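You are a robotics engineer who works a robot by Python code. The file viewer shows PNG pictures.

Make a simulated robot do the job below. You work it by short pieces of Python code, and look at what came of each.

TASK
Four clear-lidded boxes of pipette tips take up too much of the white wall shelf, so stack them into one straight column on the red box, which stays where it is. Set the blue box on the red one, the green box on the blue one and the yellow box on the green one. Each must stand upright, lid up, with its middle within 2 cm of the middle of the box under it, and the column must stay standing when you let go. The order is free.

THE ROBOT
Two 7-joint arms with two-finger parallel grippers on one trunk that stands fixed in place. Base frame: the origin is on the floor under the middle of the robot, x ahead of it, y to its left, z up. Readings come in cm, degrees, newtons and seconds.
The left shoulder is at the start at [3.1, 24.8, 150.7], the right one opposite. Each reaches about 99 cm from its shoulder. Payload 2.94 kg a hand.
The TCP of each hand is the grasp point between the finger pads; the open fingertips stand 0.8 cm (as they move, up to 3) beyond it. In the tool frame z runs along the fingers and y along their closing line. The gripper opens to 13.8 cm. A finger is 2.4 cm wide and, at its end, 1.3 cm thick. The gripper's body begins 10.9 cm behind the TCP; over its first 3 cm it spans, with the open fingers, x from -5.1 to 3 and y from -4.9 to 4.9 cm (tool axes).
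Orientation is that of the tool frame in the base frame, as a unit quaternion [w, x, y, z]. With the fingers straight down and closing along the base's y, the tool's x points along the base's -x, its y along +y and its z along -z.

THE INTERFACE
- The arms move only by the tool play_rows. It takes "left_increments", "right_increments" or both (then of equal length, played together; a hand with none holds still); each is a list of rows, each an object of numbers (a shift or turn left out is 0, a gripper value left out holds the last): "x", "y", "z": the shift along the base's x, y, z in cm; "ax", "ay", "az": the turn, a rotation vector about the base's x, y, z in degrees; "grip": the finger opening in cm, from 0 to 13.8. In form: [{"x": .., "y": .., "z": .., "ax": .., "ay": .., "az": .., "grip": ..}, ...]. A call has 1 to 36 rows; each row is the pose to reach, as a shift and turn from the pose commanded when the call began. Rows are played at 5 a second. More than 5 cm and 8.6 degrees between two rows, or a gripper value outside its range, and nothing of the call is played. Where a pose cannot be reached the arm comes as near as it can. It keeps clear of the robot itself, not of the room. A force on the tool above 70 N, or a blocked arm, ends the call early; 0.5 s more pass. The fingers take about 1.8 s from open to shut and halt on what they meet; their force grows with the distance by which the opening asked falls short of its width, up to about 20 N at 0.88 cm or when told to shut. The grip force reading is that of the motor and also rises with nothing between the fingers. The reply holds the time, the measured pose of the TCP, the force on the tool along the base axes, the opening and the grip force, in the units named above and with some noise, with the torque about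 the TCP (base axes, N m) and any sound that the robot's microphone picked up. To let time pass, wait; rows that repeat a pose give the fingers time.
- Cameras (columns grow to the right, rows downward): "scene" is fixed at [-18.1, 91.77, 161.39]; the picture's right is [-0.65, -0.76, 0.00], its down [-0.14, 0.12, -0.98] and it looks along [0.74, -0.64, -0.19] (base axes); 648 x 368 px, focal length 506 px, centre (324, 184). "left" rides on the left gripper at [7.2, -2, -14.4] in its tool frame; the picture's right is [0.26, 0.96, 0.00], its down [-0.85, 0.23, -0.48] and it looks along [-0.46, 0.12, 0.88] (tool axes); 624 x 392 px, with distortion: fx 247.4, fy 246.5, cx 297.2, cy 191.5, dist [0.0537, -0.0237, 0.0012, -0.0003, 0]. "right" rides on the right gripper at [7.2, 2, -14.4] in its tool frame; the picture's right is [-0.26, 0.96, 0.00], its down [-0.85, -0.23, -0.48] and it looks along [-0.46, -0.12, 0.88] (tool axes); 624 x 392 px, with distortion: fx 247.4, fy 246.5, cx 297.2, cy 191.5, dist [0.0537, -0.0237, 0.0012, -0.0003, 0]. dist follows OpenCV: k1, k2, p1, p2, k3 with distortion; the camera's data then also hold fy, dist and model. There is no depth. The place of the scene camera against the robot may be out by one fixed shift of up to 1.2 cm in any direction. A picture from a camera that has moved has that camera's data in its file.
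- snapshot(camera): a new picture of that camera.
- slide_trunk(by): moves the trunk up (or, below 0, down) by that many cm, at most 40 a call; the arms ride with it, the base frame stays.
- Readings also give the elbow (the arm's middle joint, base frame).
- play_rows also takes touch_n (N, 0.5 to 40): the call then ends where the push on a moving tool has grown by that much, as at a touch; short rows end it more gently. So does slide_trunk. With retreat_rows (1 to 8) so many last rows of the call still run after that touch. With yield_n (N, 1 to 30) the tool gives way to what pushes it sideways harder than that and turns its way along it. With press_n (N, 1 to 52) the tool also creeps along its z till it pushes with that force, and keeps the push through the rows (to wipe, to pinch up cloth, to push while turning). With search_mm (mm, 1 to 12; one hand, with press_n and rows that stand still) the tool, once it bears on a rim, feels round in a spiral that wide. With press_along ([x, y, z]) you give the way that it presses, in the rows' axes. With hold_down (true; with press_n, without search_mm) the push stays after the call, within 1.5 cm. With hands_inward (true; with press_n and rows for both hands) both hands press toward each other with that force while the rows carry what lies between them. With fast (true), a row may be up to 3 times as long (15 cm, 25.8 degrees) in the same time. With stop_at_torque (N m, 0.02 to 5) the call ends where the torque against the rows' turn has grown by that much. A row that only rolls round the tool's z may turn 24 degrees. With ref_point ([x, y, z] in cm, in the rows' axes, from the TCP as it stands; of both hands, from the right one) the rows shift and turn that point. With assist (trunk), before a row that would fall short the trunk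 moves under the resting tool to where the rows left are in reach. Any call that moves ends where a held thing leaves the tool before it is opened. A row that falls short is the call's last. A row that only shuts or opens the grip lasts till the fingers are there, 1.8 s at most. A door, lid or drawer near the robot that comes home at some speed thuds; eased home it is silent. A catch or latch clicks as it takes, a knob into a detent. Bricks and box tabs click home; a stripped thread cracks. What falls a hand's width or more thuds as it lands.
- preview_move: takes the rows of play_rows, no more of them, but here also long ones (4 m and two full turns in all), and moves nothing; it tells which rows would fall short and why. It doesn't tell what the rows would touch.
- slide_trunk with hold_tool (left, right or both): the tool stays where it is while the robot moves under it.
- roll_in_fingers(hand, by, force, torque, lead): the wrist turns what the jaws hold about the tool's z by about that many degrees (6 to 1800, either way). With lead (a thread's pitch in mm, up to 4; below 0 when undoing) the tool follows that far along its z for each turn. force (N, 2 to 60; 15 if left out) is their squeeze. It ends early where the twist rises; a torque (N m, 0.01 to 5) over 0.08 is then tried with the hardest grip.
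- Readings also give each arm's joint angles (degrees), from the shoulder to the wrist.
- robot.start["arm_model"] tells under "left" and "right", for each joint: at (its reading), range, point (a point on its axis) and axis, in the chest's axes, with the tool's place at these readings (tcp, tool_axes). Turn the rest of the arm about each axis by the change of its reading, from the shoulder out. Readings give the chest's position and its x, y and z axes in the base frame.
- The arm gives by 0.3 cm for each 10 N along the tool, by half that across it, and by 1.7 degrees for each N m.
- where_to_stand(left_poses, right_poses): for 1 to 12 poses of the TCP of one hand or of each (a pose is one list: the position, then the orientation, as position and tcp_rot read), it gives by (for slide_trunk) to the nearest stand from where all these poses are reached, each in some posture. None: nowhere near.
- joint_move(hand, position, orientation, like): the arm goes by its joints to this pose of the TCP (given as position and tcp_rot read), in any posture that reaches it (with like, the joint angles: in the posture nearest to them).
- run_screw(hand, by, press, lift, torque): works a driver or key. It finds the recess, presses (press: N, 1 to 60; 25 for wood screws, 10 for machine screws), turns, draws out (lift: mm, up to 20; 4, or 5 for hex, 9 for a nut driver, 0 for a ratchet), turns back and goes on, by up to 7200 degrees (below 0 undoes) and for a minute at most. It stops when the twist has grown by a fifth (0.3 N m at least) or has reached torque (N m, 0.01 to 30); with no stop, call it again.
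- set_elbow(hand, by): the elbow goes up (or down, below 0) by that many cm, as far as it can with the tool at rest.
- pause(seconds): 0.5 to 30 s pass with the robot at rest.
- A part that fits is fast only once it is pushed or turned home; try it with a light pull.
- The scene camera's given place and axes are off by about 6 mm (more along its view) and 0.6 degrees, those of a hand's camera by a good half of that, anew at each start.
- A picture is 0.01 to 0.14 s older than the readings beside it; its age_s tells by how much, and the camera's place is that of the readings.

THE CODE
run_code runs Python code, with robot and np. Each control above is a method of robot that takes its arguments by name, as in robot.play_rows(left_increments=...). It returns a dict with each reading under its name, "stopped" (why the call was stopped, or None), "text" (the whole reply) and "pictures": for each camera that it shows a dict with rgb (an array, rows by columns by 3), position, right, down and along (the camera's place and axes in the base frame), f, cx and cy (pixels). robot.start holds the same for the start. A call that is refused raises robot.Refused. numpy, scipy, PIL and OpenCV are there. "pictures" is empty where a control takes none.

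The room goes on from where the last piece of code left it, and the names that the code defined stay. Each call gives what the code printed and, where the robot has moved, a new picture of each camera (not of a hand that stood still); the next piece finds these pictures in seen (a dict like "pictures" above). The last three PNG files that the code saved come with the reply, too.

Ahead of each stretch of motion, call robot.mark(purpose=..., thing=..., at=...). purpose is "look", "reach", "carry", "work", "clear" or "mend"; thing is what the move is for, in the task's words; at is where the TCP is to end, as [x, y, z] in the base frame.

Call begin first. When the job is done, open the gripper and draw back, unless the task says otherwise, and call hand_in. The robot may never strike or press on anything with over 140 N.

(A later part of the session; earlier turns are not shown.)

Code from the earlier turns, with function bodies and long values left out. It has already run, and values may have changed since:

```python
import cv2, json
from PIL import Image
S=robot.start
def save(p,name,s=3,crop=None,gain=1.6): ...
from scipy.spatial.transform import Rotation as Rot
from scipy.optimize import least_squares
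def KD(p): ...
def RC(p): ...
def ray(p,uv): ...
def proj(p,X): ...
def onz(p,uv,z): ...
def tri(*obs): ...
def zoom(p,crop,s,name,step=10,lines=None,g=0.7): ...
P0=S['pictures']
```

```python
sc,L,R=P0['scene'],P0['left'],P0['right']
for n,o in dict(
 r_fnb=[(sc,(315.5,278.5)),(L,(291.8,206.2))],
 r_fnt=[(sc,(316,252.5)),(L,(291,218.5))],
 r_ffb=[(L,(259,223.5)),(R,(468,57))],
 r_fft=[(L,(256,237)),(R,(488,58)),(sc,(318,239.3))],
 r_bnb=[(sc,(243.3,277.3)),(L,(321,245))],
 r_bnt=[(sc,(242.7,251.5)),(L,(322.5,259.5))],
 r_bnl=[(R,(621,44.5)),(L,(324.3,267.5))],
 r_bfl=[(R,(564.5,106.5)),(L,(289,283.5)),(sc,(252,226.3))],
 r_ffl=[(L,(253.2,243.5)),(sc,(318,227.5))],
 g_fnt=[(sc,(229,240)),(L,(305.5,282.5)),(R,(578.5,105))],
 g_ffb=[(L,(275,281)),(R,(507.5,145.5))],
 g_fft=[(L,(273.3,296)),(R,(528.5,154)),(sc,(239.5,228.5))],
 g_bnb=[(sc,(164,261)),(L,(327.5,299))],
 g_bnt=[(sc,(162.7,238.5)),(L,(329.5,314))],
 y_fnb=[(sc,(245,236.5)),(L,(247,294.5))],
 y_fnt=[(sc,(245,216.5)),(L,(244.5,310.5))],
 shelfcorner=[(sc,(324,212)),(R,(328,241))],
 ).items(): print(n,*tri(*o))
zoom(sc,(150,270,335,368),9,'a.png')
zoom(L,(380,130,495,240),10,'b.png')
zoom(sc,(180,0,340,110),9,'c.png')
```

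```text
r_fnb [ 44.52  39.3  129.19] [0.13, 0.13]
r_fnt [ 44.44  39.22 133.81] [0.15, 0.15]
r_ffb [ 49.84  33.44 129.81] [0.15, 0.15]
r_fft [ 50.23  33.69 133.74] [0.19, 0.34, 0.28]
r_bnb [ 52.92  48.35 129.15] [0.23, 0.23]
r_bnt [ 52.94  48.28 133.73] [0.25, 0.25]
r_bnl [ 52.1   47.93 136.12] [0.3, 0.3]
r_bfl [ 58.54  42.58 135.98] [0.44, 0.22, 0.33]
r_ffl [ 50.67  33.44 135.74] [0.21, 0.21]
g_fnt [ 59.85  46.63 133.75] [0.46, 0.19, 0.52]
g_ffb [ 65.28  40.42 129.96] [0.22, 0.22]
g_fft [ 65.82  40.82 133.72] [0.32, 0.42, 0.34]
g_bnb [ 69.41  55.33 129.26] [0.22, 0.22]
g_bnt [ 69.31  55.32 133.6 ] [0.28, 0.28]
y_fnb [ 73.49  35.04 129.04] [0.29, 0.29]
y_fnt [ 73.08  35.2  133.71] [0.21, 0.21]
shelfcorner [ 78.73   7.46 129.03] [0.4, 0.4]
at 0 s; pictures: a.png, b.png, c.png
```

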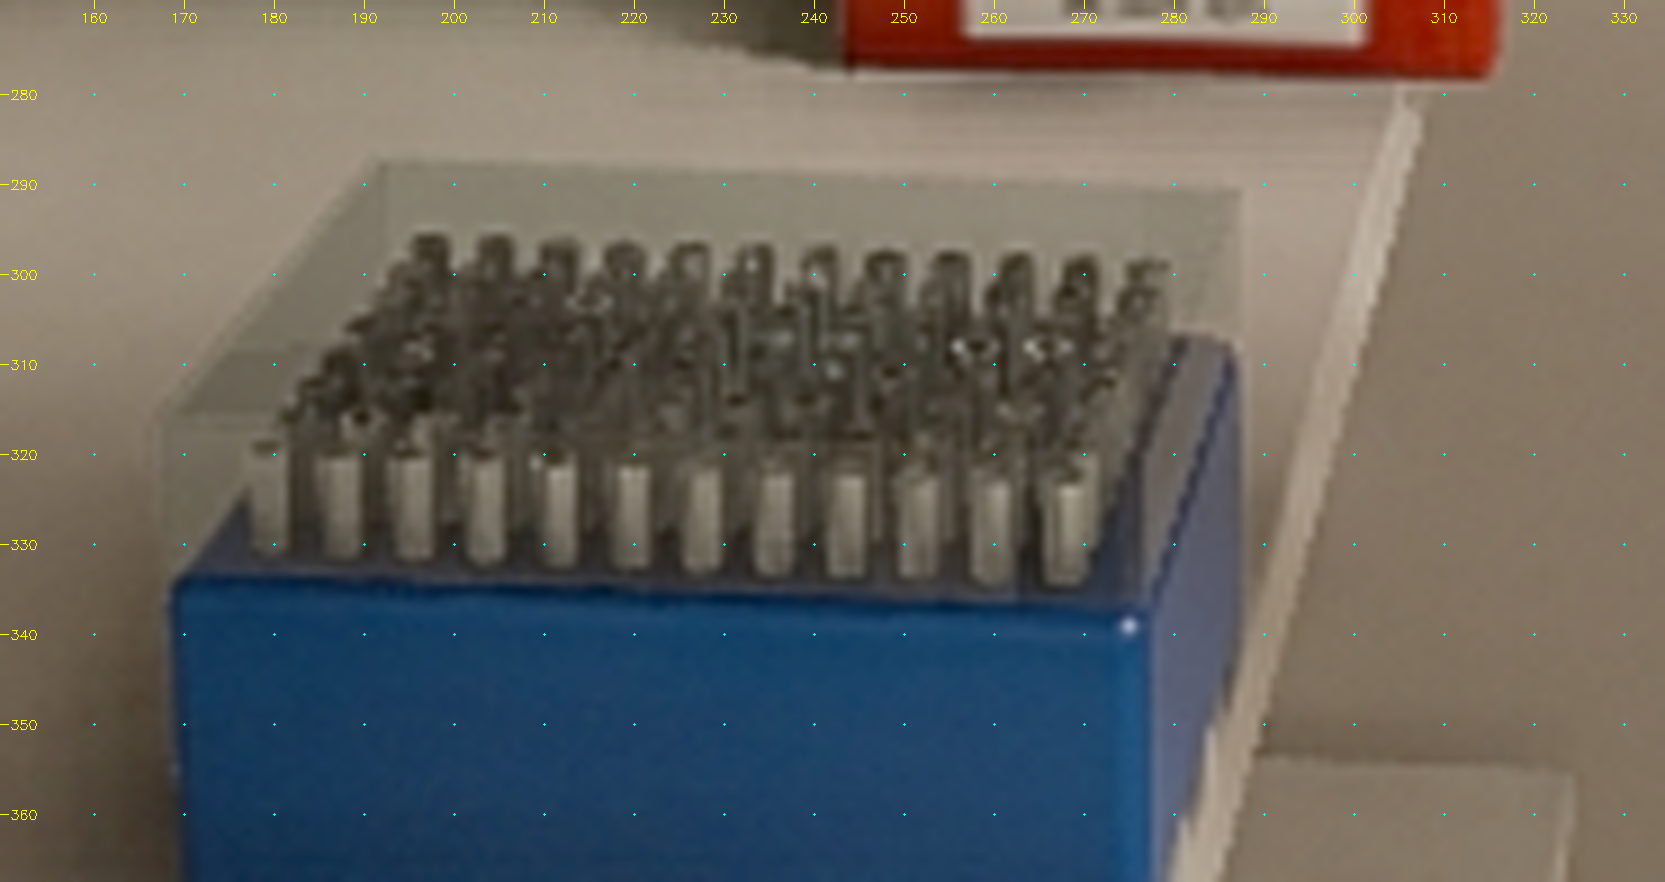

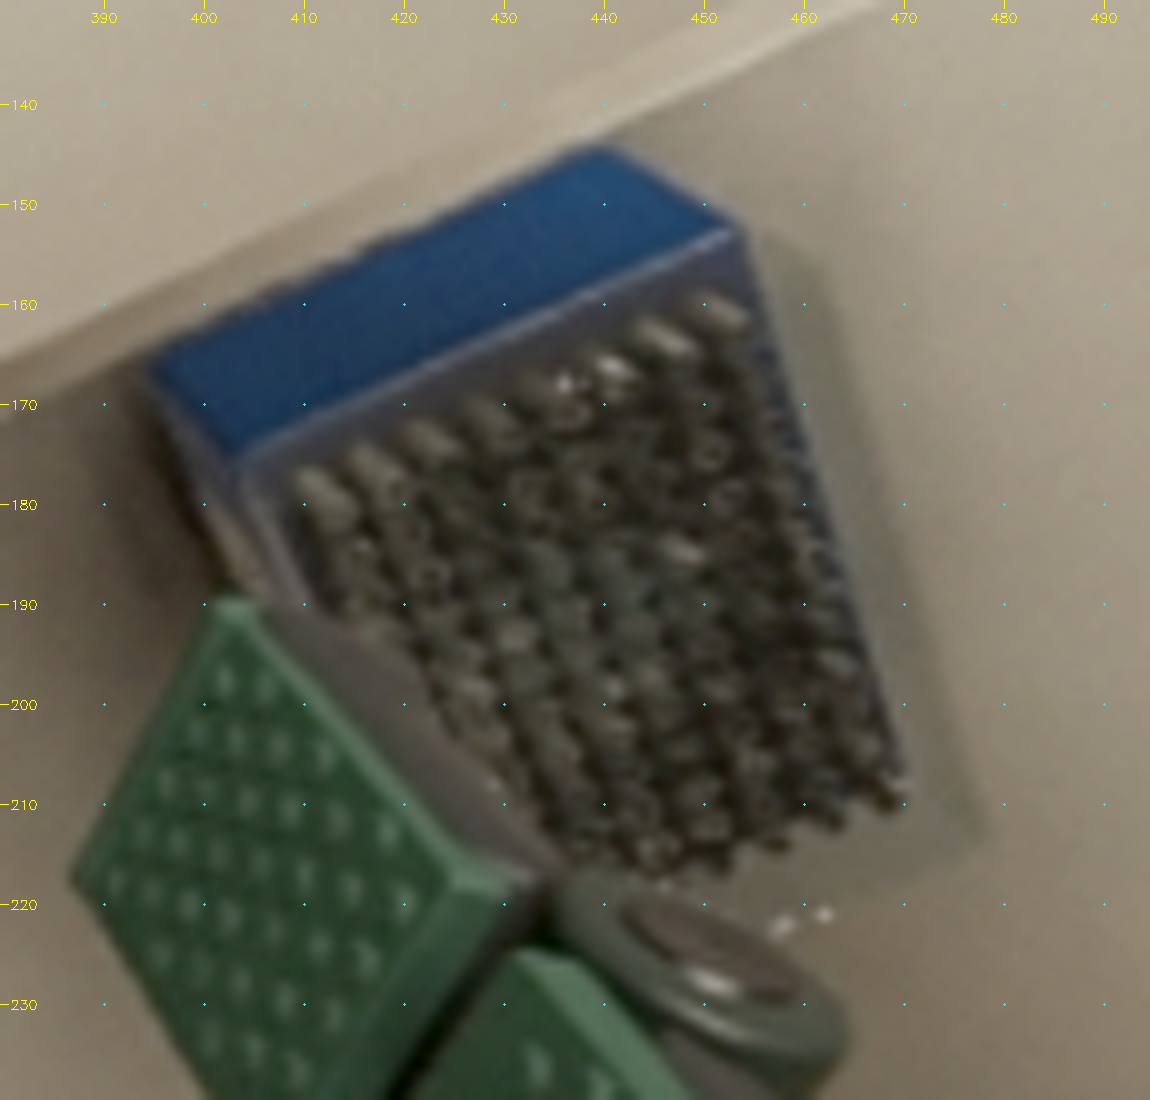

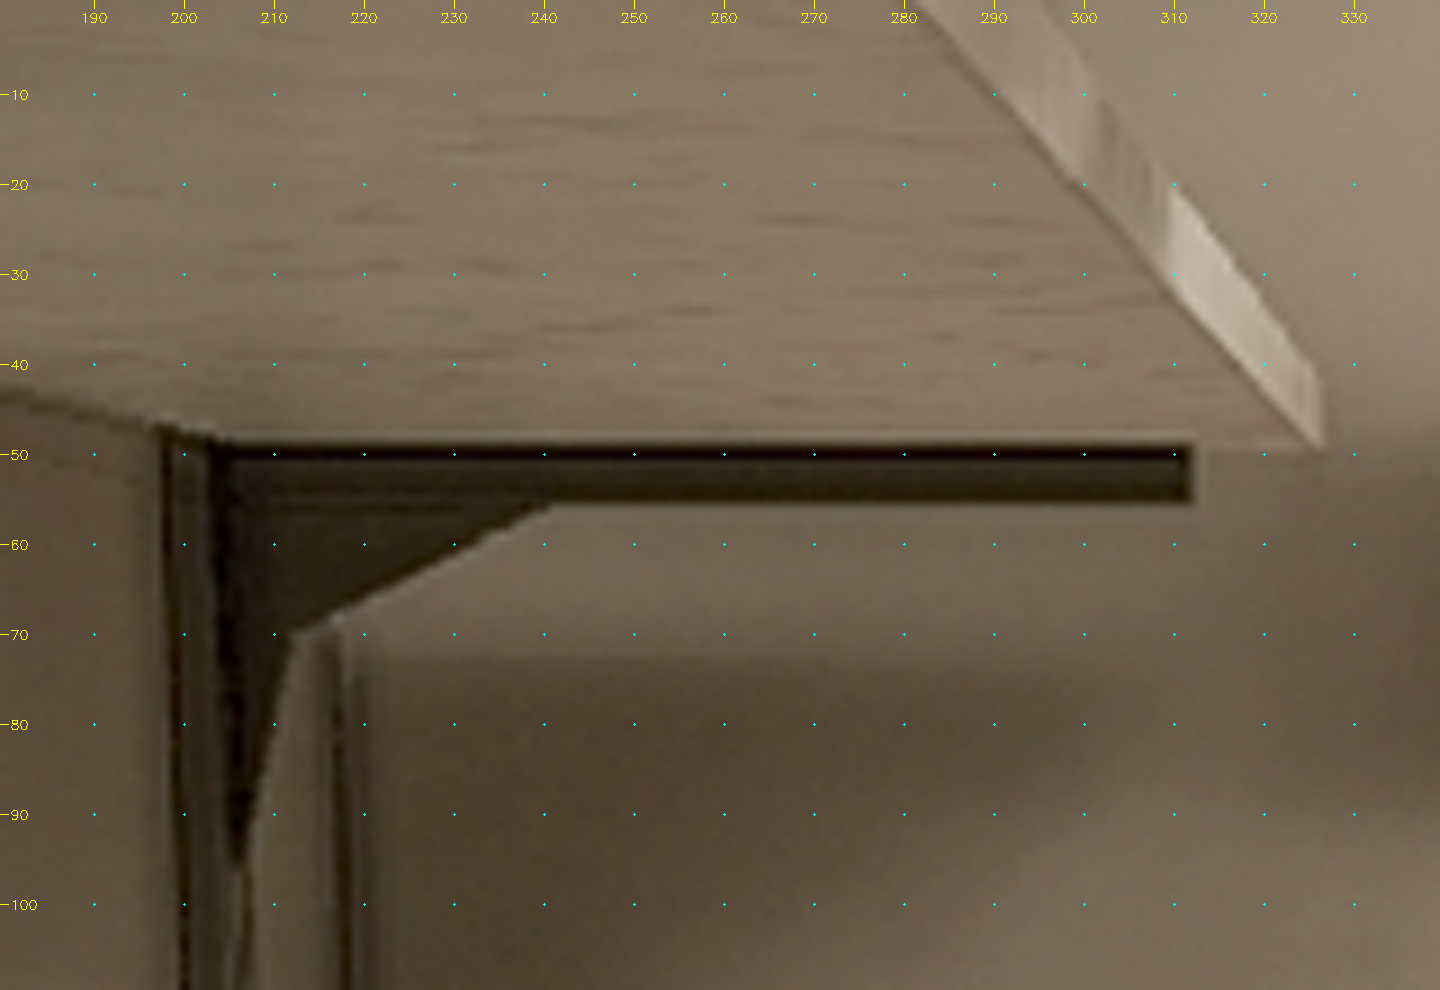

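```python
# corner code: (f=-1 front/+1 back along long axis, s=-1 near(scene cam)/+1 far, level 0 bottom,1 base top,2 lid top)
OB=[
('r',-1,-1,0,'sc',(315.5,278.5)),('r',-1,-1,0,'L',(291.8,206.2)),
('r',-1,-1,1,'sc',(316,252.5)),('r',-1,-1,1,'L',(291,218.5)),
('r',-1,1,0,'L',(259,223.5)),('r',-1,1,0,'R',(468,57)),
('r',-1,1,1,'L',(256,237)),('r',-1,1,1,'R',(488,58)),('r',-1,1,1,'sc',(318,239.3)),
('r',1,-1,0,'sc',(243.3,277.3)),('r',1,-1,0,'L',(321,245)),
('r',1,-1,1,'sc',(242.7,251.5)),('r',1,-1,1,'L',(322.5,259.5)),
('r',1,1,0,'R',(524,99)),('r',1,1,1,'R',(548,102.5)),
('r',1,-1,2,'R',(621,44.5)),('r',1,-1,2,'L',(324.3,267.5)),
('r',1,1,2,'R',(564.5,106.5)),('r',1,1,2,'L',(289,283.5)),('r',1,1,2,'sc',(252,226.3)),
('r',-1,1,2,'L',(253.2,243.5)),('r',-1,1,2,'sc',(318,227.5)),
('g',-1,-1,0,'sc',(229.5,263.5)),
('g',-1,-1,1,'sc',(229,240)),('g',-1,-1,1,'L',(305.5,282.5)),('g',-1,-1,1,'R',(578.5,105)),
('g',-1,1,0,'L',(275,281)),('g',-1,1,0,'R',(507.5,145.5)),
('g',-1,1,1,'L',(273.3,296)),('g',-1,1,1,'R',(528.5,154)),('g',-1,1,1,'sc',(239.5,228.5)),
('g',1,-1,0,'sc',(164,261)),('g',1,-1,0,'L',(327.5,299)),
('g',1,-1,1,'sc',(162.7,238.5)),('g',1,-1,1,'L',(329.5,314)),
('g',1,1,2,'R',(586,194)),('g',-1,-1,2,'R',(594,107)),('g',1,-1,2,'sc',(162,227)),
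('y',-1,-1,0,'sc',(245,236.5)),('y',-1,-1,0,'L',(247,294.5)),
('y',-1,-1,1,'sc',(245,216.5)),('y',-1,-1,1,'L',(244.5,310.5)),
('y',1,-1,1,'sc',(190,214.7)),('y',-1,1,1,'sc',(253.5,208)),('y',-1,1,2,'sc',(253,199)),('y',1,-1,2,'sc',(189.5,205.5)),('y',1,1,2,'sc',(202,197.5)),
('y',-1,1,0,'L',(221,306)),
('b',-1,-1,1,'sc',(277,337.3)),('b',1,-1,1,'sc',(168.3,333.5)),('b',-1,1,1,'sc',(287.3,307.5)),
('b',1,-1,2,'sc',(166.5,316)),('b',1,1,2,'sc',(191.5,287.2)),('b',-1,1,2,'sc',(287.7,290.7)),
('b',-1,-1,0,'L',(440,143.5)),('b',-1,-1,1,'L',(454,152.3)),('b',-1,1,0,'L',(394,166)),('b',-1,1,1,'L',(402.7,176)),
('b',-1,-1,2,'L',(461,156)),('b',1,-1,2,'L',(478.5,214)),
]
cams={'sc':sc,'L':L,'R':R}
def adj(p,d):
    q=dict(p); q['position']=np.array(p['position'])+d[:3]
    Rm=Rot.from_rotvec(np.radians(d[3:6])).as_matrix()
    for k in ['right','down','along']: q[k]=Rm@p[k]
    return q
def corner(b,dim,z0,f,s,l):
    x,y,th=b; a=np.array([np.cos(np.radians(th)),np.sin(np.radians(th)),0]); c=np.array([a[1],-a[0],0])
    return np.array([x,y,z0])+a*f*dim[0]/2+c*s*dim[1]/2+np.array([0,0,[0,dim[2],dim[3]][l]])
def unpack(x):
    return {k:x[3*i:3*i+3] for i,k in enumerate('rgyb')},x[12:16],x[16],{k:x[17+6*i:23+6*i] for i,k in enumerate(['sc','L','R'])}
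def res(x):
    B,dim,z0,D=unpack(x); C={k:adj(cams[k],D[k]) for k in cams}; r=[]
    for b,f,s,l,c,uv in OB: r+=list((proj(C[c],corner(B[b],dim,z0,f,s,l))[0]-uv)/0.7)
    for k in D:
        sg=(0.6,0.4) if k=='sc' else (0.22,0.22)
        r+=list(D[k][:3]/sg[0])+list(D[k][3:]/sg[1])
    return np.array(r)
x0=np.r_[51.5,41,47,67,48,44,80,36,44,25,65,47,12.3,8.5,4.4,6.4,129.3,np.zeros(18)]
o=least_squares(res,x0,loss='soft_l1');B,dim,z0,D=unpack(o.x)
print(B,dim,z0,D,np.sqrt(np.mean(res(o.x)**2)))
rr=res(o.x)[:2*len(OB)].reshape(-1,2)*0.7
for ob,e in zip(OB,rr):
    if np.linalg.norm(e)>1.3: print(ob,e)
C={k:adj(cams[k],D[k]) for k in cams}
print('edge')
for c,uv in [('sc',(323,211.8)),('sc',(304,280)),('sc',(279.5,366)),('L',(210,253)),('L',(328,197.5)),('L',(468,130)),('L',(380,172)),('L',(622,52)),('R',(328,241)),('R',(468,69))]:
    print(c,uv,onz(C[c],uv,z0))
print('wall')
for c,uv in [('sc',(20,365)),('sc',(155,262)),('L',(340,307)),('L',(480,258)),('L',(620,203)),('R',(551,196))]:
    print(c,uv,onz(C[c],uv,z0))
```

```text
{'r': array([51.2 , 41.02, 46.91]), 'g': array([66.99, 48.04, 44.98]), 'y': array([79.61, 36.52, 44.01]), 'b': array([31.69, 62.82, 45.32])} [12.17  8.34  4.38  6.48] 129.3697139830686 {'sc': array([ 0.47, -0.39, -0.77, -0.52,  0.1 , -0.07]), 'L': array([-0.13,  0.17, -0.09,  0.  ,  0.1 ,  0.09]), 'R': array([ 0.07, -0.1 ,  0.19,  0.25, -0.18, -0.02])} 0.7254698277273386
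('r', 1, 1, 1, 'R', (548, 102.5)) [1.95 0.72]
('g', -1, 1, 0, 'R', (507.5, 145.5)) [-1.2  -0.73]
('g', 1, 1, 2, 'R', (586, 194)) [2.09 0.33]
('b', -1, 1, 1, 'sc', (287.3, 307.5)) [-0.14 -1.45]
edge
sc (323, 211.8) [ 78.71   7.75 129.37]
sc (304, 280) [ 44.65  41.39 129.37]
sc (279.5, 366) [ 25.7   60.19 129.37]
L (210, 253) [ 60.86  24.69 129.37]
L (328, 197.5) [ 40.09  45.89 129.37]
L (468, 130) [ 21.04  64.71 129.37]
L (380, 172) [ 32.21  53.58 129.37]
L (622, 52) [  4.3   80.52 129.37]
R (328, 241) [ 78.45   7.32 129.37]
R (468, 69) [ 51.7   33.92 129.37]
wall
sc (20, 365) [ 44.98  82.7  129.37]
sc (155, 262) [ 68.97  56.73 129.37]
L (340, 307) [ 70.55  59.35 129.37]
L (480, 258) [ 46.02  83.89 129.37]
L (620, 203) [ 25.97 102.08 129.37]
R (551, 196) [ 78.55  50.01 129.37]
at 0 s; pictures: none, as the robot has not moved
```

```python
U=np.array([1,-1,0])/2**.5; V=np.array([1,1,0])/2**.5; Z=np.array([0,0,1.])
def W(u,v,z): return u*U+v*V+z*Z
def uvz(X): X=np.array(X,float); return np.array([X@U,X@V,X[2]])
def onv(p,uv,v):
    o,d=ray(p,uv); return o+d*(v-o@V)/(d@V)
def onu(p,uv,u):
    o,d=ray(p,uv); return o+d*(u-o@U)/(d@U)
for k in B: print(k,uvz([B[k][0],B[k][1],z0]),B[k][2])
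print('upper corner',uvz(onu(C['sc'],(326.5,49.5),50.3)),uvz(onu(C['sc'],(326,41),50.3)),uvz(onu(C['sc'],(200,47.5),50.3)))
print('upper edge at z', [uvz(onz(C['sc'],p,169.7)) for p in [(326.5,49.5),(282,0),(180,42.5),(5,2)]])
def ori(th,yaw=45,up=False):
    a=np.array([np.cos(np.radians(yaw)),np.sin(np.radians(yaw)),0]); t=np.radians(th)
    z=a*np.cos(t)-Z*np.sin(t); x=a*np.sin(t)+Z*np.cos(t)
    if not up: x=-x
    return Rot.from_matrix(np.c_[x,np.cross(z,x),z])
def q(Rr): x=Rr.as_quat(); return [float(x[3]),float(x[0]),float(x[1]),float(x[2])]
def Rq(w): return Rot.from_quat([w[1],w[2],w[3],w[0]])
def pose(p,Rr): return [float(a) for a in p]+q(Rr)
def row(p0,R0,p,Rr,g=None):
    d=np.array(p)-p0; a=np.degrees((Rr*R0.inv()).as_rotvec())
    r=dict(x=d[0],y=d[1],z=d[2],ax=a[0],ay=a[1],az=a[2])
    if g is not None: r['grip']=g
    return {k:float(v) for k,v in r.items()}
pL=np.array(S['left_position']);RL=Rq(S['left_tcp_rot'])
pR=np.array(S['right_position']);RR=Rq(S['right_tcp_rot'])
for up in (False,True):
    for n,p,th in [('g',W(13.4,81.3,133),48),('y',W(30.5,82,133),38),('b',W(-22,66.8,132.5),15),('bpre',W(-22,57,134),15),('g_on_b',W(-22,66.8,139.5),48),('top',W(7.2,65.2,153),38)]:
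        print(up,n,'L',robot.where_to_stand(left_poses=[pose(p,ori(th,up=up))])['text'][:200].replace('\n',' '),'| R',robot.where_to_stand(right_poses=[pose(p,ori(th,up=up))])['text'][:200].replace('\n',' '))
r=robot.preview_move(left_increments=[row(pL,RL,W(13.4,60,150),ori(48)),row(pL,RL,W(13.4,81.3,133),ori(48))])
print(r)
```

```text
r [  7.19  65.21 129.37] 46.91146824373044
g [ 13.4   81.34 129.37] 44.9846182239261
y [ 30.47  82.11 129.37] 44.007778385437184
b [-22.01  66.82 129.37] 45.32423931355989
upper corner [ 50.3   60.6  170.19] [ 50.3   60.74 172.2 ] [ 50.3   92.15 170.59]
upper edge at z [array([ 43.79,  60.17, 169.7 ]), array([-22.4 ,  60.45, 169.7 ]), array([ 26.56,  88.79, 169.7 ]), array([-21.81,  91.01, 169.7 ])]
False g L by: 0.0 | R by: None
False y L by: 0.0 | R by: None
False b L by: 0.0 | R by: None
False bpre L by: -30.0 | R by: None
False g_on_b L by: 0.0 | R by: None
False top L by: 0.0 | R by: 0.0
True g L by: 0.0 | R by: None
True y L by: 0.0 | R by: None
True b L by: 0.0 | R by: None
True bpre L by: -30.0 | R by: None
True g_on_b L by: 0.0 | R by: None
True top L by: 0.0 | R by: 0.0
{'stopped': None, 'text': 'left hand would fall short: row 2 (row 2: joint 1, 2 at its end (1 is at the shoulder); short by 2.9 cm and 0.0 degrees; another posture of the arm reaches the last pose; with assist the robot looks for a place from which the rows are in reach)', 'left hand would fall short': 'row 2 (row 2: joint 1, 2 at its end (1 is at the shoulder); short by 2.9 cm and 0.0 degrees; another posture of the arm reaches the last pose; with assist the robot looks for a place from which the rows are in reach)', 'pictures': {}}
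at 0 s; pictures: scene
```

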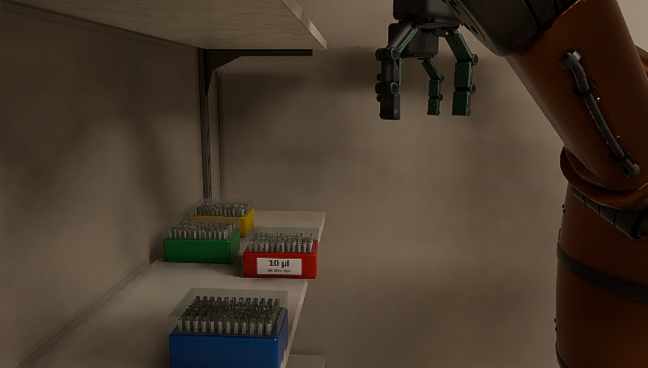

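```python
AM=S['arm_model']
def FK(qd,hand='left',chest=None,cax=None):
    m=AM[hand]; chest=np.array(S['chest position']) if chest is None else np.array(chest)
    Cx=np.array(S['chest axes'] if cax is None else cax).T
    Rm=np.eye(3);t=np.zeros(3);pts=[];axs=[]
    for i in range(7):
        p=np.array(m['point'][i]);a=np.array(m['axis'][i]);a=a/np.linalg.norm(a)
        pts.append(Rm@p+t);axs.append(Rm@a)
        Ri=Rot.from_rotvec(a*np.radians(qd[i]-m['at'][i])).as_matrix()
        t=t+Rm@(p-Ri@p);Rm=Rm@Ri
    tcp=Rm@np.array(m['tcp'])+t;Rt=Rm@np.array(m['tool_axes']).T
    return Cx@tcp+chest,Cx@Rt,np.array(pts)@Cx.T+chest,np.array(axs)@Cx.T
lo,hi=np.array(AM['left']['range']).T
def IK(p,Rr,q0,hand='left',chest=None,it=60,lim=True):
    qd=np.array(q0,float);Rt=Rr.as_matrix()
    for _ in range(it):
        t,Rm,pts,axs=FK(qd,hand,chest)
        e=np.r_[p-t,30*Rot.from_matrix(Rt@Rm.T).as_rotvec()]
        if np.linalg.norm(e)<0.02: break
        J=np.r_[np.cross(axs,t-pts).T,30*axs.T]
        dq=np.degrees(J.T@np.linalg.solve(J@J.T+4*np.eye(6),e))
        dq*=min(1,20/np.abs(dq).max())
        qd=qd+dq
        if lim: qd=np.clip(qd,lo,hi)
    return qd,np.linalg.norm(e)
def sols(p,Rr,chest=None,n=40,hand='left'):
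    rng=np.random.default_rng(0);out=[]
    for _ in range(n):
        qd,e=IK(p,Rr,lo+(hi-lo)*rng.random(7),hand,chest,it=40)
        if e<0.1 and all(np.abs(qd-o).max()>18 for o in out): out.append(qd)
    return sorted(out,key=lambda o:FK(o,hand,chest)[2][3][2])
qL=np.array(S['left_joint angles'])
print(FK(qL)[0],FK(qL)[2])
for n,p,th in [('g',W(13.4,81.3,133),48),('y',W(30.5,82,133),38),('b',W(-22,66.8,132.5),20),('g_on_b',W(-22,66.8,139.5),48),('top',W(7.2,65.2,153),38)]:
    print(n)
    for o in sols(p,ori(th)): print('   ',o.round(0),'elbow uvz',uvz(FK(o)[2][3]).round(0))
```

```text
[ 25.04  35.14 158.18] [[  1.96  17.55 150.44]
 [  2.98  24.87 150.68]
 [  1.89  34.76 155.9 ]
 [  1.82  57.14 169.89]
 [ 10.96  53.36 175.78]
 [ 25.04  35.17 183.88]
 [ 25.05  35.16 178.38]]
g
    [  43.   15.   10.   94.  -19. -104.   32.] elbow uvz [  0.  44. 127.]
    [  41.   19.   24.  101.  164.  106. -163.] elbow uvz [ -3.  46. 127.]
    [  39.   38.  -12.  100.    9. -108.   58.] elbow uvz [-11.  51. 130.]
    [  41.   46.   -2.   94. -164.  105. -134.] elbow uvz [-15.  54. 135.]
    [ 82. -17.  80.  88. -68. -66.  -6.] elbow uvz [ 20.  31. 143.]
    [ 49.  65. -43. 105.  37. -96.  85.] elbow uvz [-20.  56. 144.]
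    [  54.   67.  -35.   91. -138.   92. -112.] elbow uvz [-20.  57. 147.]
    [ 64.  74. -65. 107.  47. -86.  96.] elbow uvz [-22.  57. 152.]
    [109. -11. 122.  87. -89. -41. -12.] elbow uvz [ 22.  31. 157.]
    [ 102.   74. -109.   88. -112.   65.  -92.] elbow uvz [-18.  55. 165.]
    [122.  -2. 147. 108. 117.  24. 122.] elbow uvz [ 19.  32. 166.]
    [ 122.   66. -147.  108.   62.  -51.  120.] elbow uvz [-14.  52. 172.]
y
    [  52.    8.   16.   81.  148.   89. -150.] elbow uvz [  6.  43. 130.]
    [ 56.  -2.  15.  66. -43. -81.  41.] elbow uvz [ 11.  38. 131.]
    [ 55.  27. -29.  74.  -2. -94.  68.] elbow uvz [  1.  50. 134.]
    [ 80. -21.  75.  64. -85. -53.  28.] elbow uvz [ 20.  29. 141.]
    [  64.   42.  -36.   71. -164.   92. -113.] elbow uvz [ -4.  55. 143.]
    [ 74.  49. -74.  82.  35. -87.  98.] elbow uvz [ -5.  56. 149.]
    [ 87.  51. -97.  84.  47. -79. 108.] elbow uvz [ -4.  56. 156.]
    [ 112.  -12.  147.   70. -156.  -20.   53.] elbow uvz [ 22.  29. 158.]
    [ 109.   43. -128.   63. -103.   58.  -83.] elbow uvz [  2.  51. 166.]
    [ 111.   43. -137.   86.   66.  -57.  124.] elbow uvz [  2.  51. 167.]
b
    [ -17.   15.   60.  144. -155.   74. -172.] elbow uvz [-32.  20. 116.]
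    [-62.  70.  21. 143. -18. -68. 103.] elbow uvz [-53.  28. 148.]
    [  89.  136. -147.  143.  -29.  -65.  126.] elbow uvz [-49.  31. 160.]
    [155.  84. 123. 140. -29. -80. 172.] elbow uvz [-32.  45. 175.]
g_on_b
    [ -11.   56.   61.  129. -131.  115. -149.] elbow uvz [-42.  39. 132.]
    [ 90.  13.  87. 130. -60. -97. -74.] elbow uvz [ 12.  47. 153.]
    [ 115.  145. -104.  129. -113.   76. -128.] elbow uvz [-50.  30. 154.]
    [ 149.   36.  120.  128.  -73.  -34. -107.] elbow uvz [ -5.  37. 186.]
    [161.  43. 139. 142. 164.  24.  17.] elbow uvz [-12.  34. 189.]
top
    [  66.   -7.   24.  119.  -60. -115.   -9.] elbow uvz [ 16.  36. 136.]
    [  77.   83.  -40.  120. -121.  115.  -97.] elbow uvz [-25.  55. 161.]
    [-66. 128.  85. 132.  66. -99. 109.] elbow uvz [-28.  49. 168.]
    [ 127.   90. -111.  140.   67.  -96.  113.] elbow uvz [-28.  50. 171.]
    [ 157.   82. -147.  139.   69.  -81.  118.] elbow uvz [-27.  45. 179.]
    [-14. 142.  26. 134.  78. -74. 116.] elbow uvz [-27.  40. 179.]
    [-13. 147.  26. 112. -92.  69. -85.] elbow uvz [-25.  39. 181.]
    [ 160.   76. -147.  118. -100.   75.  -81.] elbow uvz [-25.  43. 182.]
at 0 s; pictures: none, as the robot has not moved
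```

```python
def rotm(a,t):
    K=np.array([[0,-a[2],a[1]],[a[2],0,-a[0]],[-a[1],a[0],0]]);return np.eye(3)+np.sin(t)*K+(1-np.cos(t))*K@K
_M={h:(np.array(AM[h]['point']),np.array(AM[h]['axis'])/np.linalg.norm(AM[h]['axis'],axis=1)[:,None],np.array(AM[h]['at']),np.array(AM[h]['tcp']),Rot.from_matrix(np.array(AM[h]['tool_axes']).T).as_matrix()) for h in AM}
CH0=np.array(S['chest position']);CX0=np.array(S['chest axes']).T
def FK(qd,hand='left',chest=None,cax=None):
    Pp,Aa,at,tc,ta=_M[hand]; chest=CH0 if chest is None else np.array(chest); Cx=CX0 if cax is None else np.array(cax).T
    Rm=np.eye(3);t=np.zeros(3);pts=[];axs=[]
    for i in range(7):
        pts.append(Rm@Pp[i]+t);axs.append(Rm@Aa[i]);Ri=rotm(Aa[i],np.radians(qd[i]-at[i]))
        t=t+Rm@(Pp[i]-Ri@Pp[i]);Rm=Rm@Ri
    return Cx@(Rm@tc+t)+chest,Cx@Rm@ta,np.array(pts)@Cx.T+chest,np.array(axs)@Cx.T
def swivel(pts):
    s,e,w=pts[1],pts[3],pts[5];n=(w-s)/np.linalg.norm(w-s)
    d=-Z+n*n[2];d/=np.linalg.norm(d);l=np.cross(n,d)   # 0 down, +90 = to the left
    return np.degrees(np.arctan2((e-s)@l,(e-s)@d))
def selfmotion(p,Rr,chest,q0):
    out=[];qd,e=IK(p,Rr,q0,chest=chest,lim=False,it=100)
    if e>0.1: return out
    prev=None
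    for k in range(220):
        t,Rm,pts,axs=FK(qd,chest=chest);J=np.r_[np.cross(axs,t-pts).T,30*axs.T]
        n=np.linalg.svd(J)[2][-1]
        if prev is not None and n@prev<0:n=-n
        prev=n;out.append((swivel(pts),(qd+180)%360-180,pts))
        qd,e=IK(p,Rr,qd+6*n,chest=chest,lim=False,it=8)
    return out
def variants(qd):
    a=qd.copy();b=qd.copy();b[4]+=180;b[5]*=-1;b[6]+=180
    return a,(b+180)%360-180
def marg(qd): return np.minimum(qd-lo,hi-qd).min()
print(tri((C['sc'],(324.5,355.5)),(C['L'],(193.5,205)),(C['R'],(315.5,166))))
print('start swivel',swivel(FK(qL)[2]))
keys=[('g',W(13.4,80.8,133),46),('g_on_b',W(-22,66.3,139.5),46),('b',W(-22,65.8,132.5),25),('b_on_r',W(7.2,64.2,140),25),('y',W(30.5,81.6,133),32),('top',W(7.2,64.7,153.5),32)]
for dz in (5.5,0,-12):
  print('TRUNK',dz)
  for n,p,th in keys:
    ch=CH0+[0,0,dz]
    sm=selfmotion(p,ori(th),ch,[41,30,10,100,-160,100,-140])
    line=''
    for sw in range(-60,181,20):
        c=[s for s in sm if abs((s[0]-sw+180)%360-180)<5]
        m=max([max(marg(v) for v in variants(s[1])) for s in c],default=-99)
        line+=f'{sw}:{m:4.0f} '
    print(f'{n:7s}',line)
```

```text
(array([77.81,  7.65, 89.15]), [0.07, 0.15, 0.12])
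start swivel 92.32223989092397
TRUNK 5.5
g       -60:   4 -40:  12 -20:  23 0:  20 20:  15 40:  14 60:  19 80:  28 100:  39 120:  47 140:  16 160:  -5 180: -26 
g_on_b  -60:  -5 -40:  -4 -20: -10 0: -10 20:  -3 40:   8 60:  12 80:  14 100:  -3 120: -39 140: -79 160:  -7 180:   4 
b       -60:   1 -40:   1 -20:   1 0:   2 20:   2 40:   2 60:   2 80:   2 100:   2 120:  -6 140: -44 160:   1 180: -16 
b_on_r  -60: -26 -40: -11 -20:  -2 0:  -1 20:   0 40:  -0 60:  -5 80:  -3 100:   4 120:  11 140:  12 160:   1 180: -11 
y       -60:   0 -40:   7 -20:  16 0:  27 20:  32 40:  27 60:  26 80:  28 100:  35 120:  44 140:  31 160:   7 180: -13 
top     -60: -15 -40:  -4 -20:  -1 0:  -5 20: -17 40: -23 60: -17 80:  -5 100:  11 120:  18 140:   4 160: -15 180: -27 
TRUNK 0
g       -60:   5 -40:  13 -20:  21 0:  14 20:   9 40:   9 60:  15 80:  25 100:  37 120:  45 140:  12 160: -12 180: -27 
g_on_b  -60:  -5 -40: -11 -20: -19 0: -20 20: -10 40:   2 60:  15 80:  15 100: -12 120: -47 140: -81 160:-102 180:   1 
b       -60:  -5 -40:  -4 -20:  -3 0:  -2 20:  -1 40:  -0 60:  -0 80:   0 100:   0 120: -21 140: -61 160:  -3 180:  -5 
b_on_r  -60: -24 -40:  -9 -20:  -3 0:  -2 20:  -1 40:  -8 60: -11 80:  -6 100:   4 120:  11 140:  12 160:  -2 180: -15 
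y       -60:  -1 -40:   5 -20:  14 0:  27 20:  27 40:  22 60:  22 80:  25 100:  33 120:  42 140:  29 160:   7 180: -15 
top     -60:  -9 -40:   3 -20:   8 0:  -9 20: -22 40: -27 60: -20 80:  -6 100:  11 120:  21 140:  -1 160: -20 180: -24 
TRUNK -12
g       -60:  10 -40:  18 -20:  12 0:   3 20:  -2 40:   0 60:   7 80:  19 100:  33 120:  41 140:   5 160: -18 180: -20 
g_on_b  -60:  -6 -40: -20 -20: -33 0: -34 20: -21 40:  -6 60:  12 80:   4 100: -29 120: -60 140: -79 160: -96 180:  -7 
b       -60: -11 -40:  -9 -20:  -6 0:  -3 20:  -1 40:   1 60:   2 80:   3 100: -10 120: -42 140: -76 160: -99 180:  -6 
b_on_r  -60: -17 -40:  -5 -20:  -2 0:  -2 20: -14 40: -22 60: -19 80: -10 100:   6 120:  15 140:   5 160: -14 180: -24 
y       -60:   1 -40:   9 -20:  18 0:  26 20:  19 40:  15 60:  16 80:  21 100:  30 120:  40 140:  28 160:   3 180: -19 
top     -60:  -2 -40:   8 -20:   0 0: -16 20: -27 40: -32 60: -24 80:  -7 100:  10 120:  16 140:  -7 160:-111 180:-111
at 0 s; pictures: none, as the robot has not moved
```

```python
def table(n,p,Rr,dz,sws=(0,20,40,60,80,100,120),fam=1):
    ch=CH0+[0,0,dz];allv=[]
    for q0 in ([41,30,10,100,-160,100,-140],[-11,56,61,129,-131,115,-149]):
        for s in selfmotion(p,Rr,ch,q0):
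            for v in variants(s[1]):
                if v[5]*fam>0 and -60<v[1]<108: allv.append((s[0],v,s[2]))
        if len(allv)>100: break
    print(n,'trunk',dz)
    for sw in sws:
        c=[a for a in allv if abs(a[0]-sw)<4]
        if not c: continue
        a=min(c,key=lambda a:abs(a[0]-sw)); m=np.minimum(a[1]-lo,hi-a[1])
        print('   ',sw,a[1].round(0),'m',m.min().round(0),'J',m.argmin()+1,'elb',uvz(a[2][3]).round(0))
for dz in (5.5,):
    table('g46',W(13.4,80.8,133),ori(46),dz,(60,80,100,120))
    table('g_on_b46',W(-22,66.3,139.5),ori(46),dz,(20,40,60,80,100))
    table('y40',W(30.5,81.6,133),ori(40),dz,(60,80,100,120))
    table('y_on_g40',W(-22,66.3,146),ori(40),dz,(20,40,60,80,100))
    for th in (5,15,28):
        table('b%d'%th,W(-22,65.6,132.5),ori(th),dz,(0,20,40,60,80))
        table('b_lift%d'%th,W(-22,65.6,140.5),ori(th),dz,(0,20,40,60,80))
        table('b_on_r%d'%th,W(7.2,64,139),ori(th,46),dz)
```

```text
g46 trunk 5.5
    60 [  38.   54.  -33.  104. -158.   97. -101.] m 6.0 J 5 elb [-19.  54. 141.]
    80 [  50.   67.  -55.  106. -145.   89.  -86.] m 19.0 J 5 elb [-22.  56. 150.]
    100 [  71.   75.  -85.  108. -137.   78.  -73.] m 27.0 J 5 elb [-21.  57. 159.]
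    120 [  94.   72. -105.   90. -120.   65.  -85.] m 42.0 J 3 elb [-17.  56. 168.]
g_on_b46 trunk 5.5
    20 [   1.   33.   65.  137. -151.  120. -173.] m -5.0 J 6 elb [-31.  37. 126.]
    40 [ -13.   45.   59.  134. -138.  109. -154.] m 6.0 J 6 elb [-41.  35. 132.]
    60 [ -29.   57.   57.  132. -129.   96. -139.] m 12.0 J 4 elb [-48.  33. 141.]
    80 [ -48.   69.   61.  131. -124.   82. -126.] m 13.0 J 4 elb [-52.  32. 151.]
    100 [ -77.   79.   74.  129. -121.   65. -113.] m -11.0 J 1 elb [-52.  31. 164.]
y40 trunk 5.5
    60 [  58.   37.  -29.   71. -171.   90. -116.] m -7.0 J 5 elb [ -3.  54. 144.]
    80 [  66.   44.  -49.   68. -156.   86. -105.] m 8.0 J 5 elb [ -4.  56. 150.]
    100 [  79.   48.  -74.   66. -139.   78.  -94.] m 25.0 J 5 elb [ -3.  56. 157.]
    120 [  90.   47.  -97.   64. -125.   70.  -87.] m 39.0 J 5 elb [ -1.  55. 163.]
y_on_g40 trunk 5.5
    20 [   4.   41.   67.  138. -147.  122. -169.] m -7.0 J 6 elb [-33.  40. 130.]
    40 [ -11.   51.   64.  136. -135.  112. -152.] m 3.0 J 6 elb [-42.  37. 135.]
    60 [ -29.   62.   65.  134. -127.   98. -137.] m 10.0 J 4 elb [-48.  34. 143.]
    80 [ -54.   72.   72.  132. -121.   82. -124.] m 12.0 J 4 elb [-52.  31. 155.]
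    100 [ -86.   77.   88.  131. -119.   65. -112.] m -20.0 J 1 elb [-52.  29. 167.]
b5 trunk 5.5
    0 [ -10.  -17.   65.  133. -136.   37.  142.] m 6.0 J 2 elb [-14.  10. 120.]
    20 [ -26.   -3.   51.  136. -156.   32.  177.] m -5.0 J 7 elb [-26.   8. 121.]
    40 [ -36.   12.   41.  140. -180.   36. -148.] m -16.0 J 5 elb [-37.   9. 126.]
    60 [ -43.   29.   32.  143.  163.   46. -120.] m 1.0 J 5 elb [-45.  14. 132.]
    80 [-49.  46.  25. 144. 154.  58. -99.] m -0.0 J 4 elb [-51.  20. 140.]
b_lift5 trunk 5.5
    0 [  -3.  -10.   73.  143. -144.   55.  154.] m 1.0 J 4 elb [-15.  16. 119.]
    20 [ -19.    2.   60.  145. -154.   50.  179.] m -7.0 J 7 elb [-27.  14. 120.]
    40 [ -31.   16.   51.  147. -166.   50. -155.] m -3.0 J 4 elb [-38.  14. 125.]
    60 [ -42.   34.   44.  149. -180.   55. -128.] m -16.0 J 5 elb [-47.  17. 134.]
    80 [ -50.   49.   40.  150.  172.   62. -107.] m -8.0 J 5 elb [-52.  21. 143.]
b_on_r5 trunk 5.5
    0 [   0.   -1.    3.  143.  132.   67. -154.] m 1.0 J 4 elb [-14.  21. 118.]
    20 [   3.   18.   -6.  143.  134.   85. -142.] m 1.0 J 4 elb [-20.  31. 120.]
    40 [   8.   32.  -13.  143.  138.   97. -132.] m 1.0 J 4 elb [-24.  38. 125.]
    60 [  19.   51.  -27.  142.  148.  113. -115.] m 2.0 J 4 elb [-26.  48. 134.]
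    80 [ 35.  63. -45. 140. 161. 122. -98.] m -7.0 J 6 elb [-24.  54. 143.]
    100 [ 57.  68. -70. 138. 175. 127. -78.] m -12.0 J 6 elb [-20.  57. 152.]
    120 [  85.   65. -103.  134. -165.  125.  -52.] m -10.0 J 6 elb [-13.  57. 162.]
b15 trunk 5.5
    0 [  -8.  -12.   69.  139. -148.   56.  156.] m 5.0 J 4 elb [-15.  13. 119.]
    20 [ -23.    1.   55.  140. -157.   52. -180.] m -8.0 J 7 elb [-28.  11. 121.]
    40 [ -32.   14.   46.  142. -166.   52. -158.] m -2.0 J 5 elb [-37.  12. 125.]
    60 [ -42.   32.   39.  143. -177.   55. -131.] m -13.0 J 5 elb [-46.  16. 133.]
    80 [ -49.   49.   33.  145.  175.   61. -108.] m -11.0 J 5 elb [-52.  21. 142.]
b_lift15 trunk 5.5
    0 [   1.   -1.   75.  147. -150.   75.  163.] m -3.0 J 4 elb [-17.  21. 118.]
    20 [ -14.   10.   64.  147. -153.   71. -177.] m -5.0 J 7 elb [-29.  19. 120.]
    40 [ -27.   23.   56.  147. -157.   68. -156.] m -3.0 J 4 elb [-39.  19. 126.]
    60 [ -39.   38.   51.  148. -162.   67. -134.] m -4.0 J 4 elb [-48.  20. 135.]
    80 [ -51.   54.   49.  148. -168.   67. -112.] m -4.0 J 4 elb [-53.  24. 145.]
b_on_r15 trunk 5.5
    0 [   7.   -2.    8.  144.  139.   80. -163.] m -0.0 J 4 elb [-10.  23. 119.]
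    20 [   9.   17.   -1.  144.  143.   96. -149.] m -0.0 J 4 elb [-17.  33. 121.]
    40 [  14.   35.   -9.  143.  151.  108. -134.] m 1.0 J 4 elb [-22.  42. 127.]
    60 [  22.   51.  -20.  142.  162.  117. -117.] m -2.0 J 6 elb [-25.  49. 135.]
    80 [ 37.  64. -38. 140. 178. 122. -96.] m -14.0 J 5 elb [-24.  55. 145.]
    100 [  62.   72.  -67.  137. -167.  121.  -73.] m -6.0 J 6 elb [-21.  57. 156.]
    120 [  90.   69. -101.  134. -153.  116.  -52.] m -1.0 J 6 elb [-15.  57. 166.]
b28 trunk 5.5
    0 [  -0.   -3.   73.  143. -156.   82.  162.] m 1.0 J 4 elb [-17.  20. 118.]
    20 [ -15.    8.   60.  142. -155.   78. -178.] m -6.0 J 7 elb [-28.  18. 120.]
    40 [ -27.   23.   51.  142. -156.   74. -158.] m 2.0 J 4 elb [-39.  19. 126.]
    60 [ -38.   38.   45.  142. -158.   70. -138.] m 2.0 J 4 elb [-47.  21. 134.]
    80 [ -49.   55.   42.  142. -160.   68. -116.] m 2.0 J 4 elb [-52.  25. 145.]
b_lift28 trunk 5.5
    0 [   7.   11.   76.  147. -156.  101.  166.] m -3.0 J 4 elb [-19.  30. 120.]
    20 [  -8.   21.   66.  146. -151.   96. -174.] m -2.0 J 4 elb [-31.  28. 122.]
    40 [ -20.   33.   61.  145. -148.   89. -157.] m -1.0 J 4 elb [-40.  26. 128.]
    60 [ -35.   47.   57.  144. -145.   81. -137.] m 0.0 J 4 elb [-48.  26. 137.]
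    80 [ -51.   60.   58.  143. -146.   74. -119.] m 1.0 J 4 elb [-53.  27. 148.]
b_on_r28 trunk 5.5
    0 [  17.   -3.   15.  144.  144.   98. -172.] m -0.0 J 4 elb [ -5.  28. 121.]
    20 [  17.   16.    7.  143.  153.  110. -156.] m 1.0 J 4 elb [-13.  36. 123.]
    40 [  20.   34.   -1.  141.  165.  118. -139.] m -3.0 J 6 elb [-19.  44. 128.]
    60 [  26.   51.  -12.  138. -178.  122. -116.] m -14.0 J 5 elb [-23.  51. 137.]
    80 [  40.   67.  -32.  136. -160.  119.  -93.] m -4.0 J 6 elb [-24.  55. 148.]
    100 [  65.   77.  -63.  134. -147.  112.  -73.] m 3.0 J 6 elb [-23.  57. 159.]
    120 [ 100.   75. -105.  132. -138.  101.  -54.] m 12.0 J 4 elb [-18.  56. 170.]
at 0 s; pictures: none, as the robot has not moved
```

```python
for dz in (0,):
    table('g46',W(13.4,80.8,133),ori(46),dz,(60,80,100,120))
    table('y40',W(30.5,81.6,133),ori(40),dz,(60,80,100,120))
    table('g_on_b46',W(-22,66.3,139.5),ori(46),dz,(40,60,80,100))
    table('y_on_g46',W(-22,66.3,146),ori(46),dz,(40,60,80,100))
    table('y_on_g46 up',W(-22,63,153),ori(48),dz,(40,60,80,100))
    for th in (30,):
        table('b pre',W(-31,66.8,136),ori(th,-45),dz,(20,40,60,80,100))
        table('b%d'%th,W(-22.5,66.8,132.7),ori(th,-45),dz,(20,40,60,80,100))
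        table('b_on_r%d'%th,W(6.7,65.2,139.5),ori(th,-43),dz,(20,40,60,80,100))
for dz in (-30,):
    table('b15',W(-22,65.6,132.5),ori(15),dz,(0,20,40,60,80,100))
    table('b_on_r15',W(7.2,64,139),ori(15,46),dz)
```

```text
g46 trunk 0
    60 [  43.   56.  -14.   95. -154.  101. -122.] m 10.0 J 5 elb [-18.  55. 139.]
    80 [  54.   69.  -52.  108. -141.   93.  -89.] m 22.0 J 6 elb [-21.  57. 147.]
    100 [  74.   75.  -68.   92. -127.   81.  -99.] m 34.0 J 6 elb [-21.  57. 156.]
    120 [ 102.   74. -108.   91. -115.   66.  -89.] m 39.0 J 3 elb [-18.  55. 165.]
y40 trunk 0
    60 [  61.   37.  -26.   72. -170.   95. -119.] m -6.0 J 5 elb [ -3.  54. 141.]
    80 [  71.   46.  -49.   69. -152.   89. -107.] m 12.0 J 5 elb [ -4.  56. 148.]
    100 [  82.   50.  -71.   67. -137.   82.  -98.] m 27.0 J 5 elb [ -4.  56. 154.]
    120 [  97.   49. -100.   65. -119.   70.  -90.] m 45.0 J 6 elb [ -2.  54. 161.]
g_on_b46 trunk 0
    40 [  -9.   53.   62.  132. -133.  116. -151.] m -1.0 J 6 elb [-41.  39. 130.]
    60 [ -29.   65.   64.  130. -122.  100. -136.] m 14.0 J 4 elb [-48.  35. 140.]
    80 [ -52.   74.   71.  128. -116.   84. -126.] m 14.0 J 1 elb [-52.  33. 149.]
    100 [ -84.   79.   87.  127. -112.   67. -117.] m -18.0 J 1 elb [-51.  30. 161.]
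y_on_g46 trunk 0
    40 [  -8.   63.   51.  145. -125.  121. -124.] m -6.0 J 6 elb [-42.  42. 136.]
    60 [ -33.   72.   61.  145. -118.  103. -115.] m -1.0 J 4 elb [-49.  37. 144.]
    80 [ -61.   77.   76.  145. -116.   87. -108.] m -1.0 J 4 elb [-52.  32. 153.]
    100 [ -98.   76.   96.  145. -116.   66. -100.] m -32.0 J 1 elb [-51.  28. 165.]
y_on_g46 up trunk 0
    40 [  -8.   75.   62.  143. -105.  127. -115.] m -12.0 J 6 elb [-43.  44. 143.]
    60 [ -34.   81.   82.  121. -106.  111. -133.] m 4.0 J 6 elb [-48.  39. 150.]
    80 [ -72.   79.  100.  143.  -99.   92. -108.] m -6.0 J 1 elb [-52.  31. 158.]
    100 [-104.   72.  117.  144.  -97.   71. -106.] m -38.0 J 1 elb [-51.  25. 168.]
b pre trunk 0
    20 [ -8.  54.  72.  66. -87. 124. 102.] m -9.0 J 6 elb [-41.  39. 131.]
    40 [-21.  58.  62.  66. -70. 112.  99.] m 3.0 J 6 elb [-46.  36. 134.]
    60 [-36.  64.  52.  67. -52.  99.  93.] m 16.0 J 6 elb [-50.  33. 140.]
    80 [-50.  71.  45.  69. -36.  90.  84.] m 16.0 J 1 elb [-52.  32. 146.]
    100 [-67.  79.  41.  72. -18.  83.  73.] m -1.0 J 1 elb [-52.  32. 154.]
b30 trunk 0
    20 [ -3.  45.  67.  78. -89. 118. 108.] m -3.0 J 6 elb [-37.  39. 126.]
    40 [-17.  52.  56.  78. -73. 103. 106.] m 12.0 J 6 elb [-43.  36. 130.]
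    60 [-31.  60.  46.  79. -56.  89.  99.] m 26.0 J 6 elb [-48.  33. 137.]
    80 [-46.  70.  39.  81. -38.  78.  89.] m 20.0 J 1 elb [-51.  32. 144.]
    100 [-62.  79.  36.  83. -20.  70.  77.] m 4.0 J 1 elb [-52.  33. 152.]
b_on_r30 trunk 0
    20 [ 17.  39.  40. 102. -98. 100. 141.] m 15.0 J 6 elb [-25.  45. 125.]
    40 [  7.  53.  30. 102. -85.  82. 142.] m 30.0 J 7 elb [-33.  45. 130.]
    60 [ -3.  67.  21. 102. -71.  64. 138.] m 34.0 J 7 elb [-40.  45. 137.]
    80 [-15.  83.  15. 103. -51.  47. 127.] m 41.0 J 4 elb [-44.  45. 147.]
    100 [-37.  98.  21. 107. -23.  34. 105.] m 29.0 J 1 elb [-44.  44. 157.]
b15 trunk -30
    0 [  33.   55.   69.  140. -156.  130.  177.] m -15.0 J 6 elb [-26.  53. 106.]
    20 [  14.   65.   71.  137. -141.  121. -162.] m -6.0 J 6 elb [-36.  49. 108.]
    40 [ -10.   73.   78.  135. -130.  108. -146.] m 7.0 J 6 elb [-44.  43. 112.]
    60 [ -42.   77.   94.  133. -124.   93. -132.] m 11.0 J 4 elb [-50.  36. 120.]
    80 [ -74.   75.  111.  133. -120.   77. -120.] m -8.0 J 1 elb [-53.  28. 128.]
    100 [-101.   69.  123.  133. -118.   62. -109.] m -35.0 J 1 elb [-51.  22. 138.]
b_on_r15 trunk -30
    0 [ 71.   8.   7. 119. 126. 116. 178.] m -6.0 J 7 elb [ 13.  44. 112.]
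    20 [  68.   26.   -5.  122.  144.  130. -166.] m -15.0 J 6 elb [  5.  51. 113.]
    40 [  68.   43.  -17.  126.  169.  138. -141.] m -23.0 J 6 elb [ -4.  56. 117.]
    60 [  71.   57.   -5.  127. -174.  139. -146.] m -24.0 J 6 elb [-12.  58. 123.]
    80 [  83.   73.  -25.  123. -148.  131. -119.] m -16.0 J 6 elb [-19.  56. 131.]
    100 [ 112.   85.  -65.  121. -129.  117. -100.] m -2.0 J 6 elb [-24.  52. 140.]
    120 [ 154.   82. -118.  119. -118.  100.  -88.] m 15.0 J 6 elb [-27.  44. 149.]
at 0 s; pictures: none, as the robot has not moved
```

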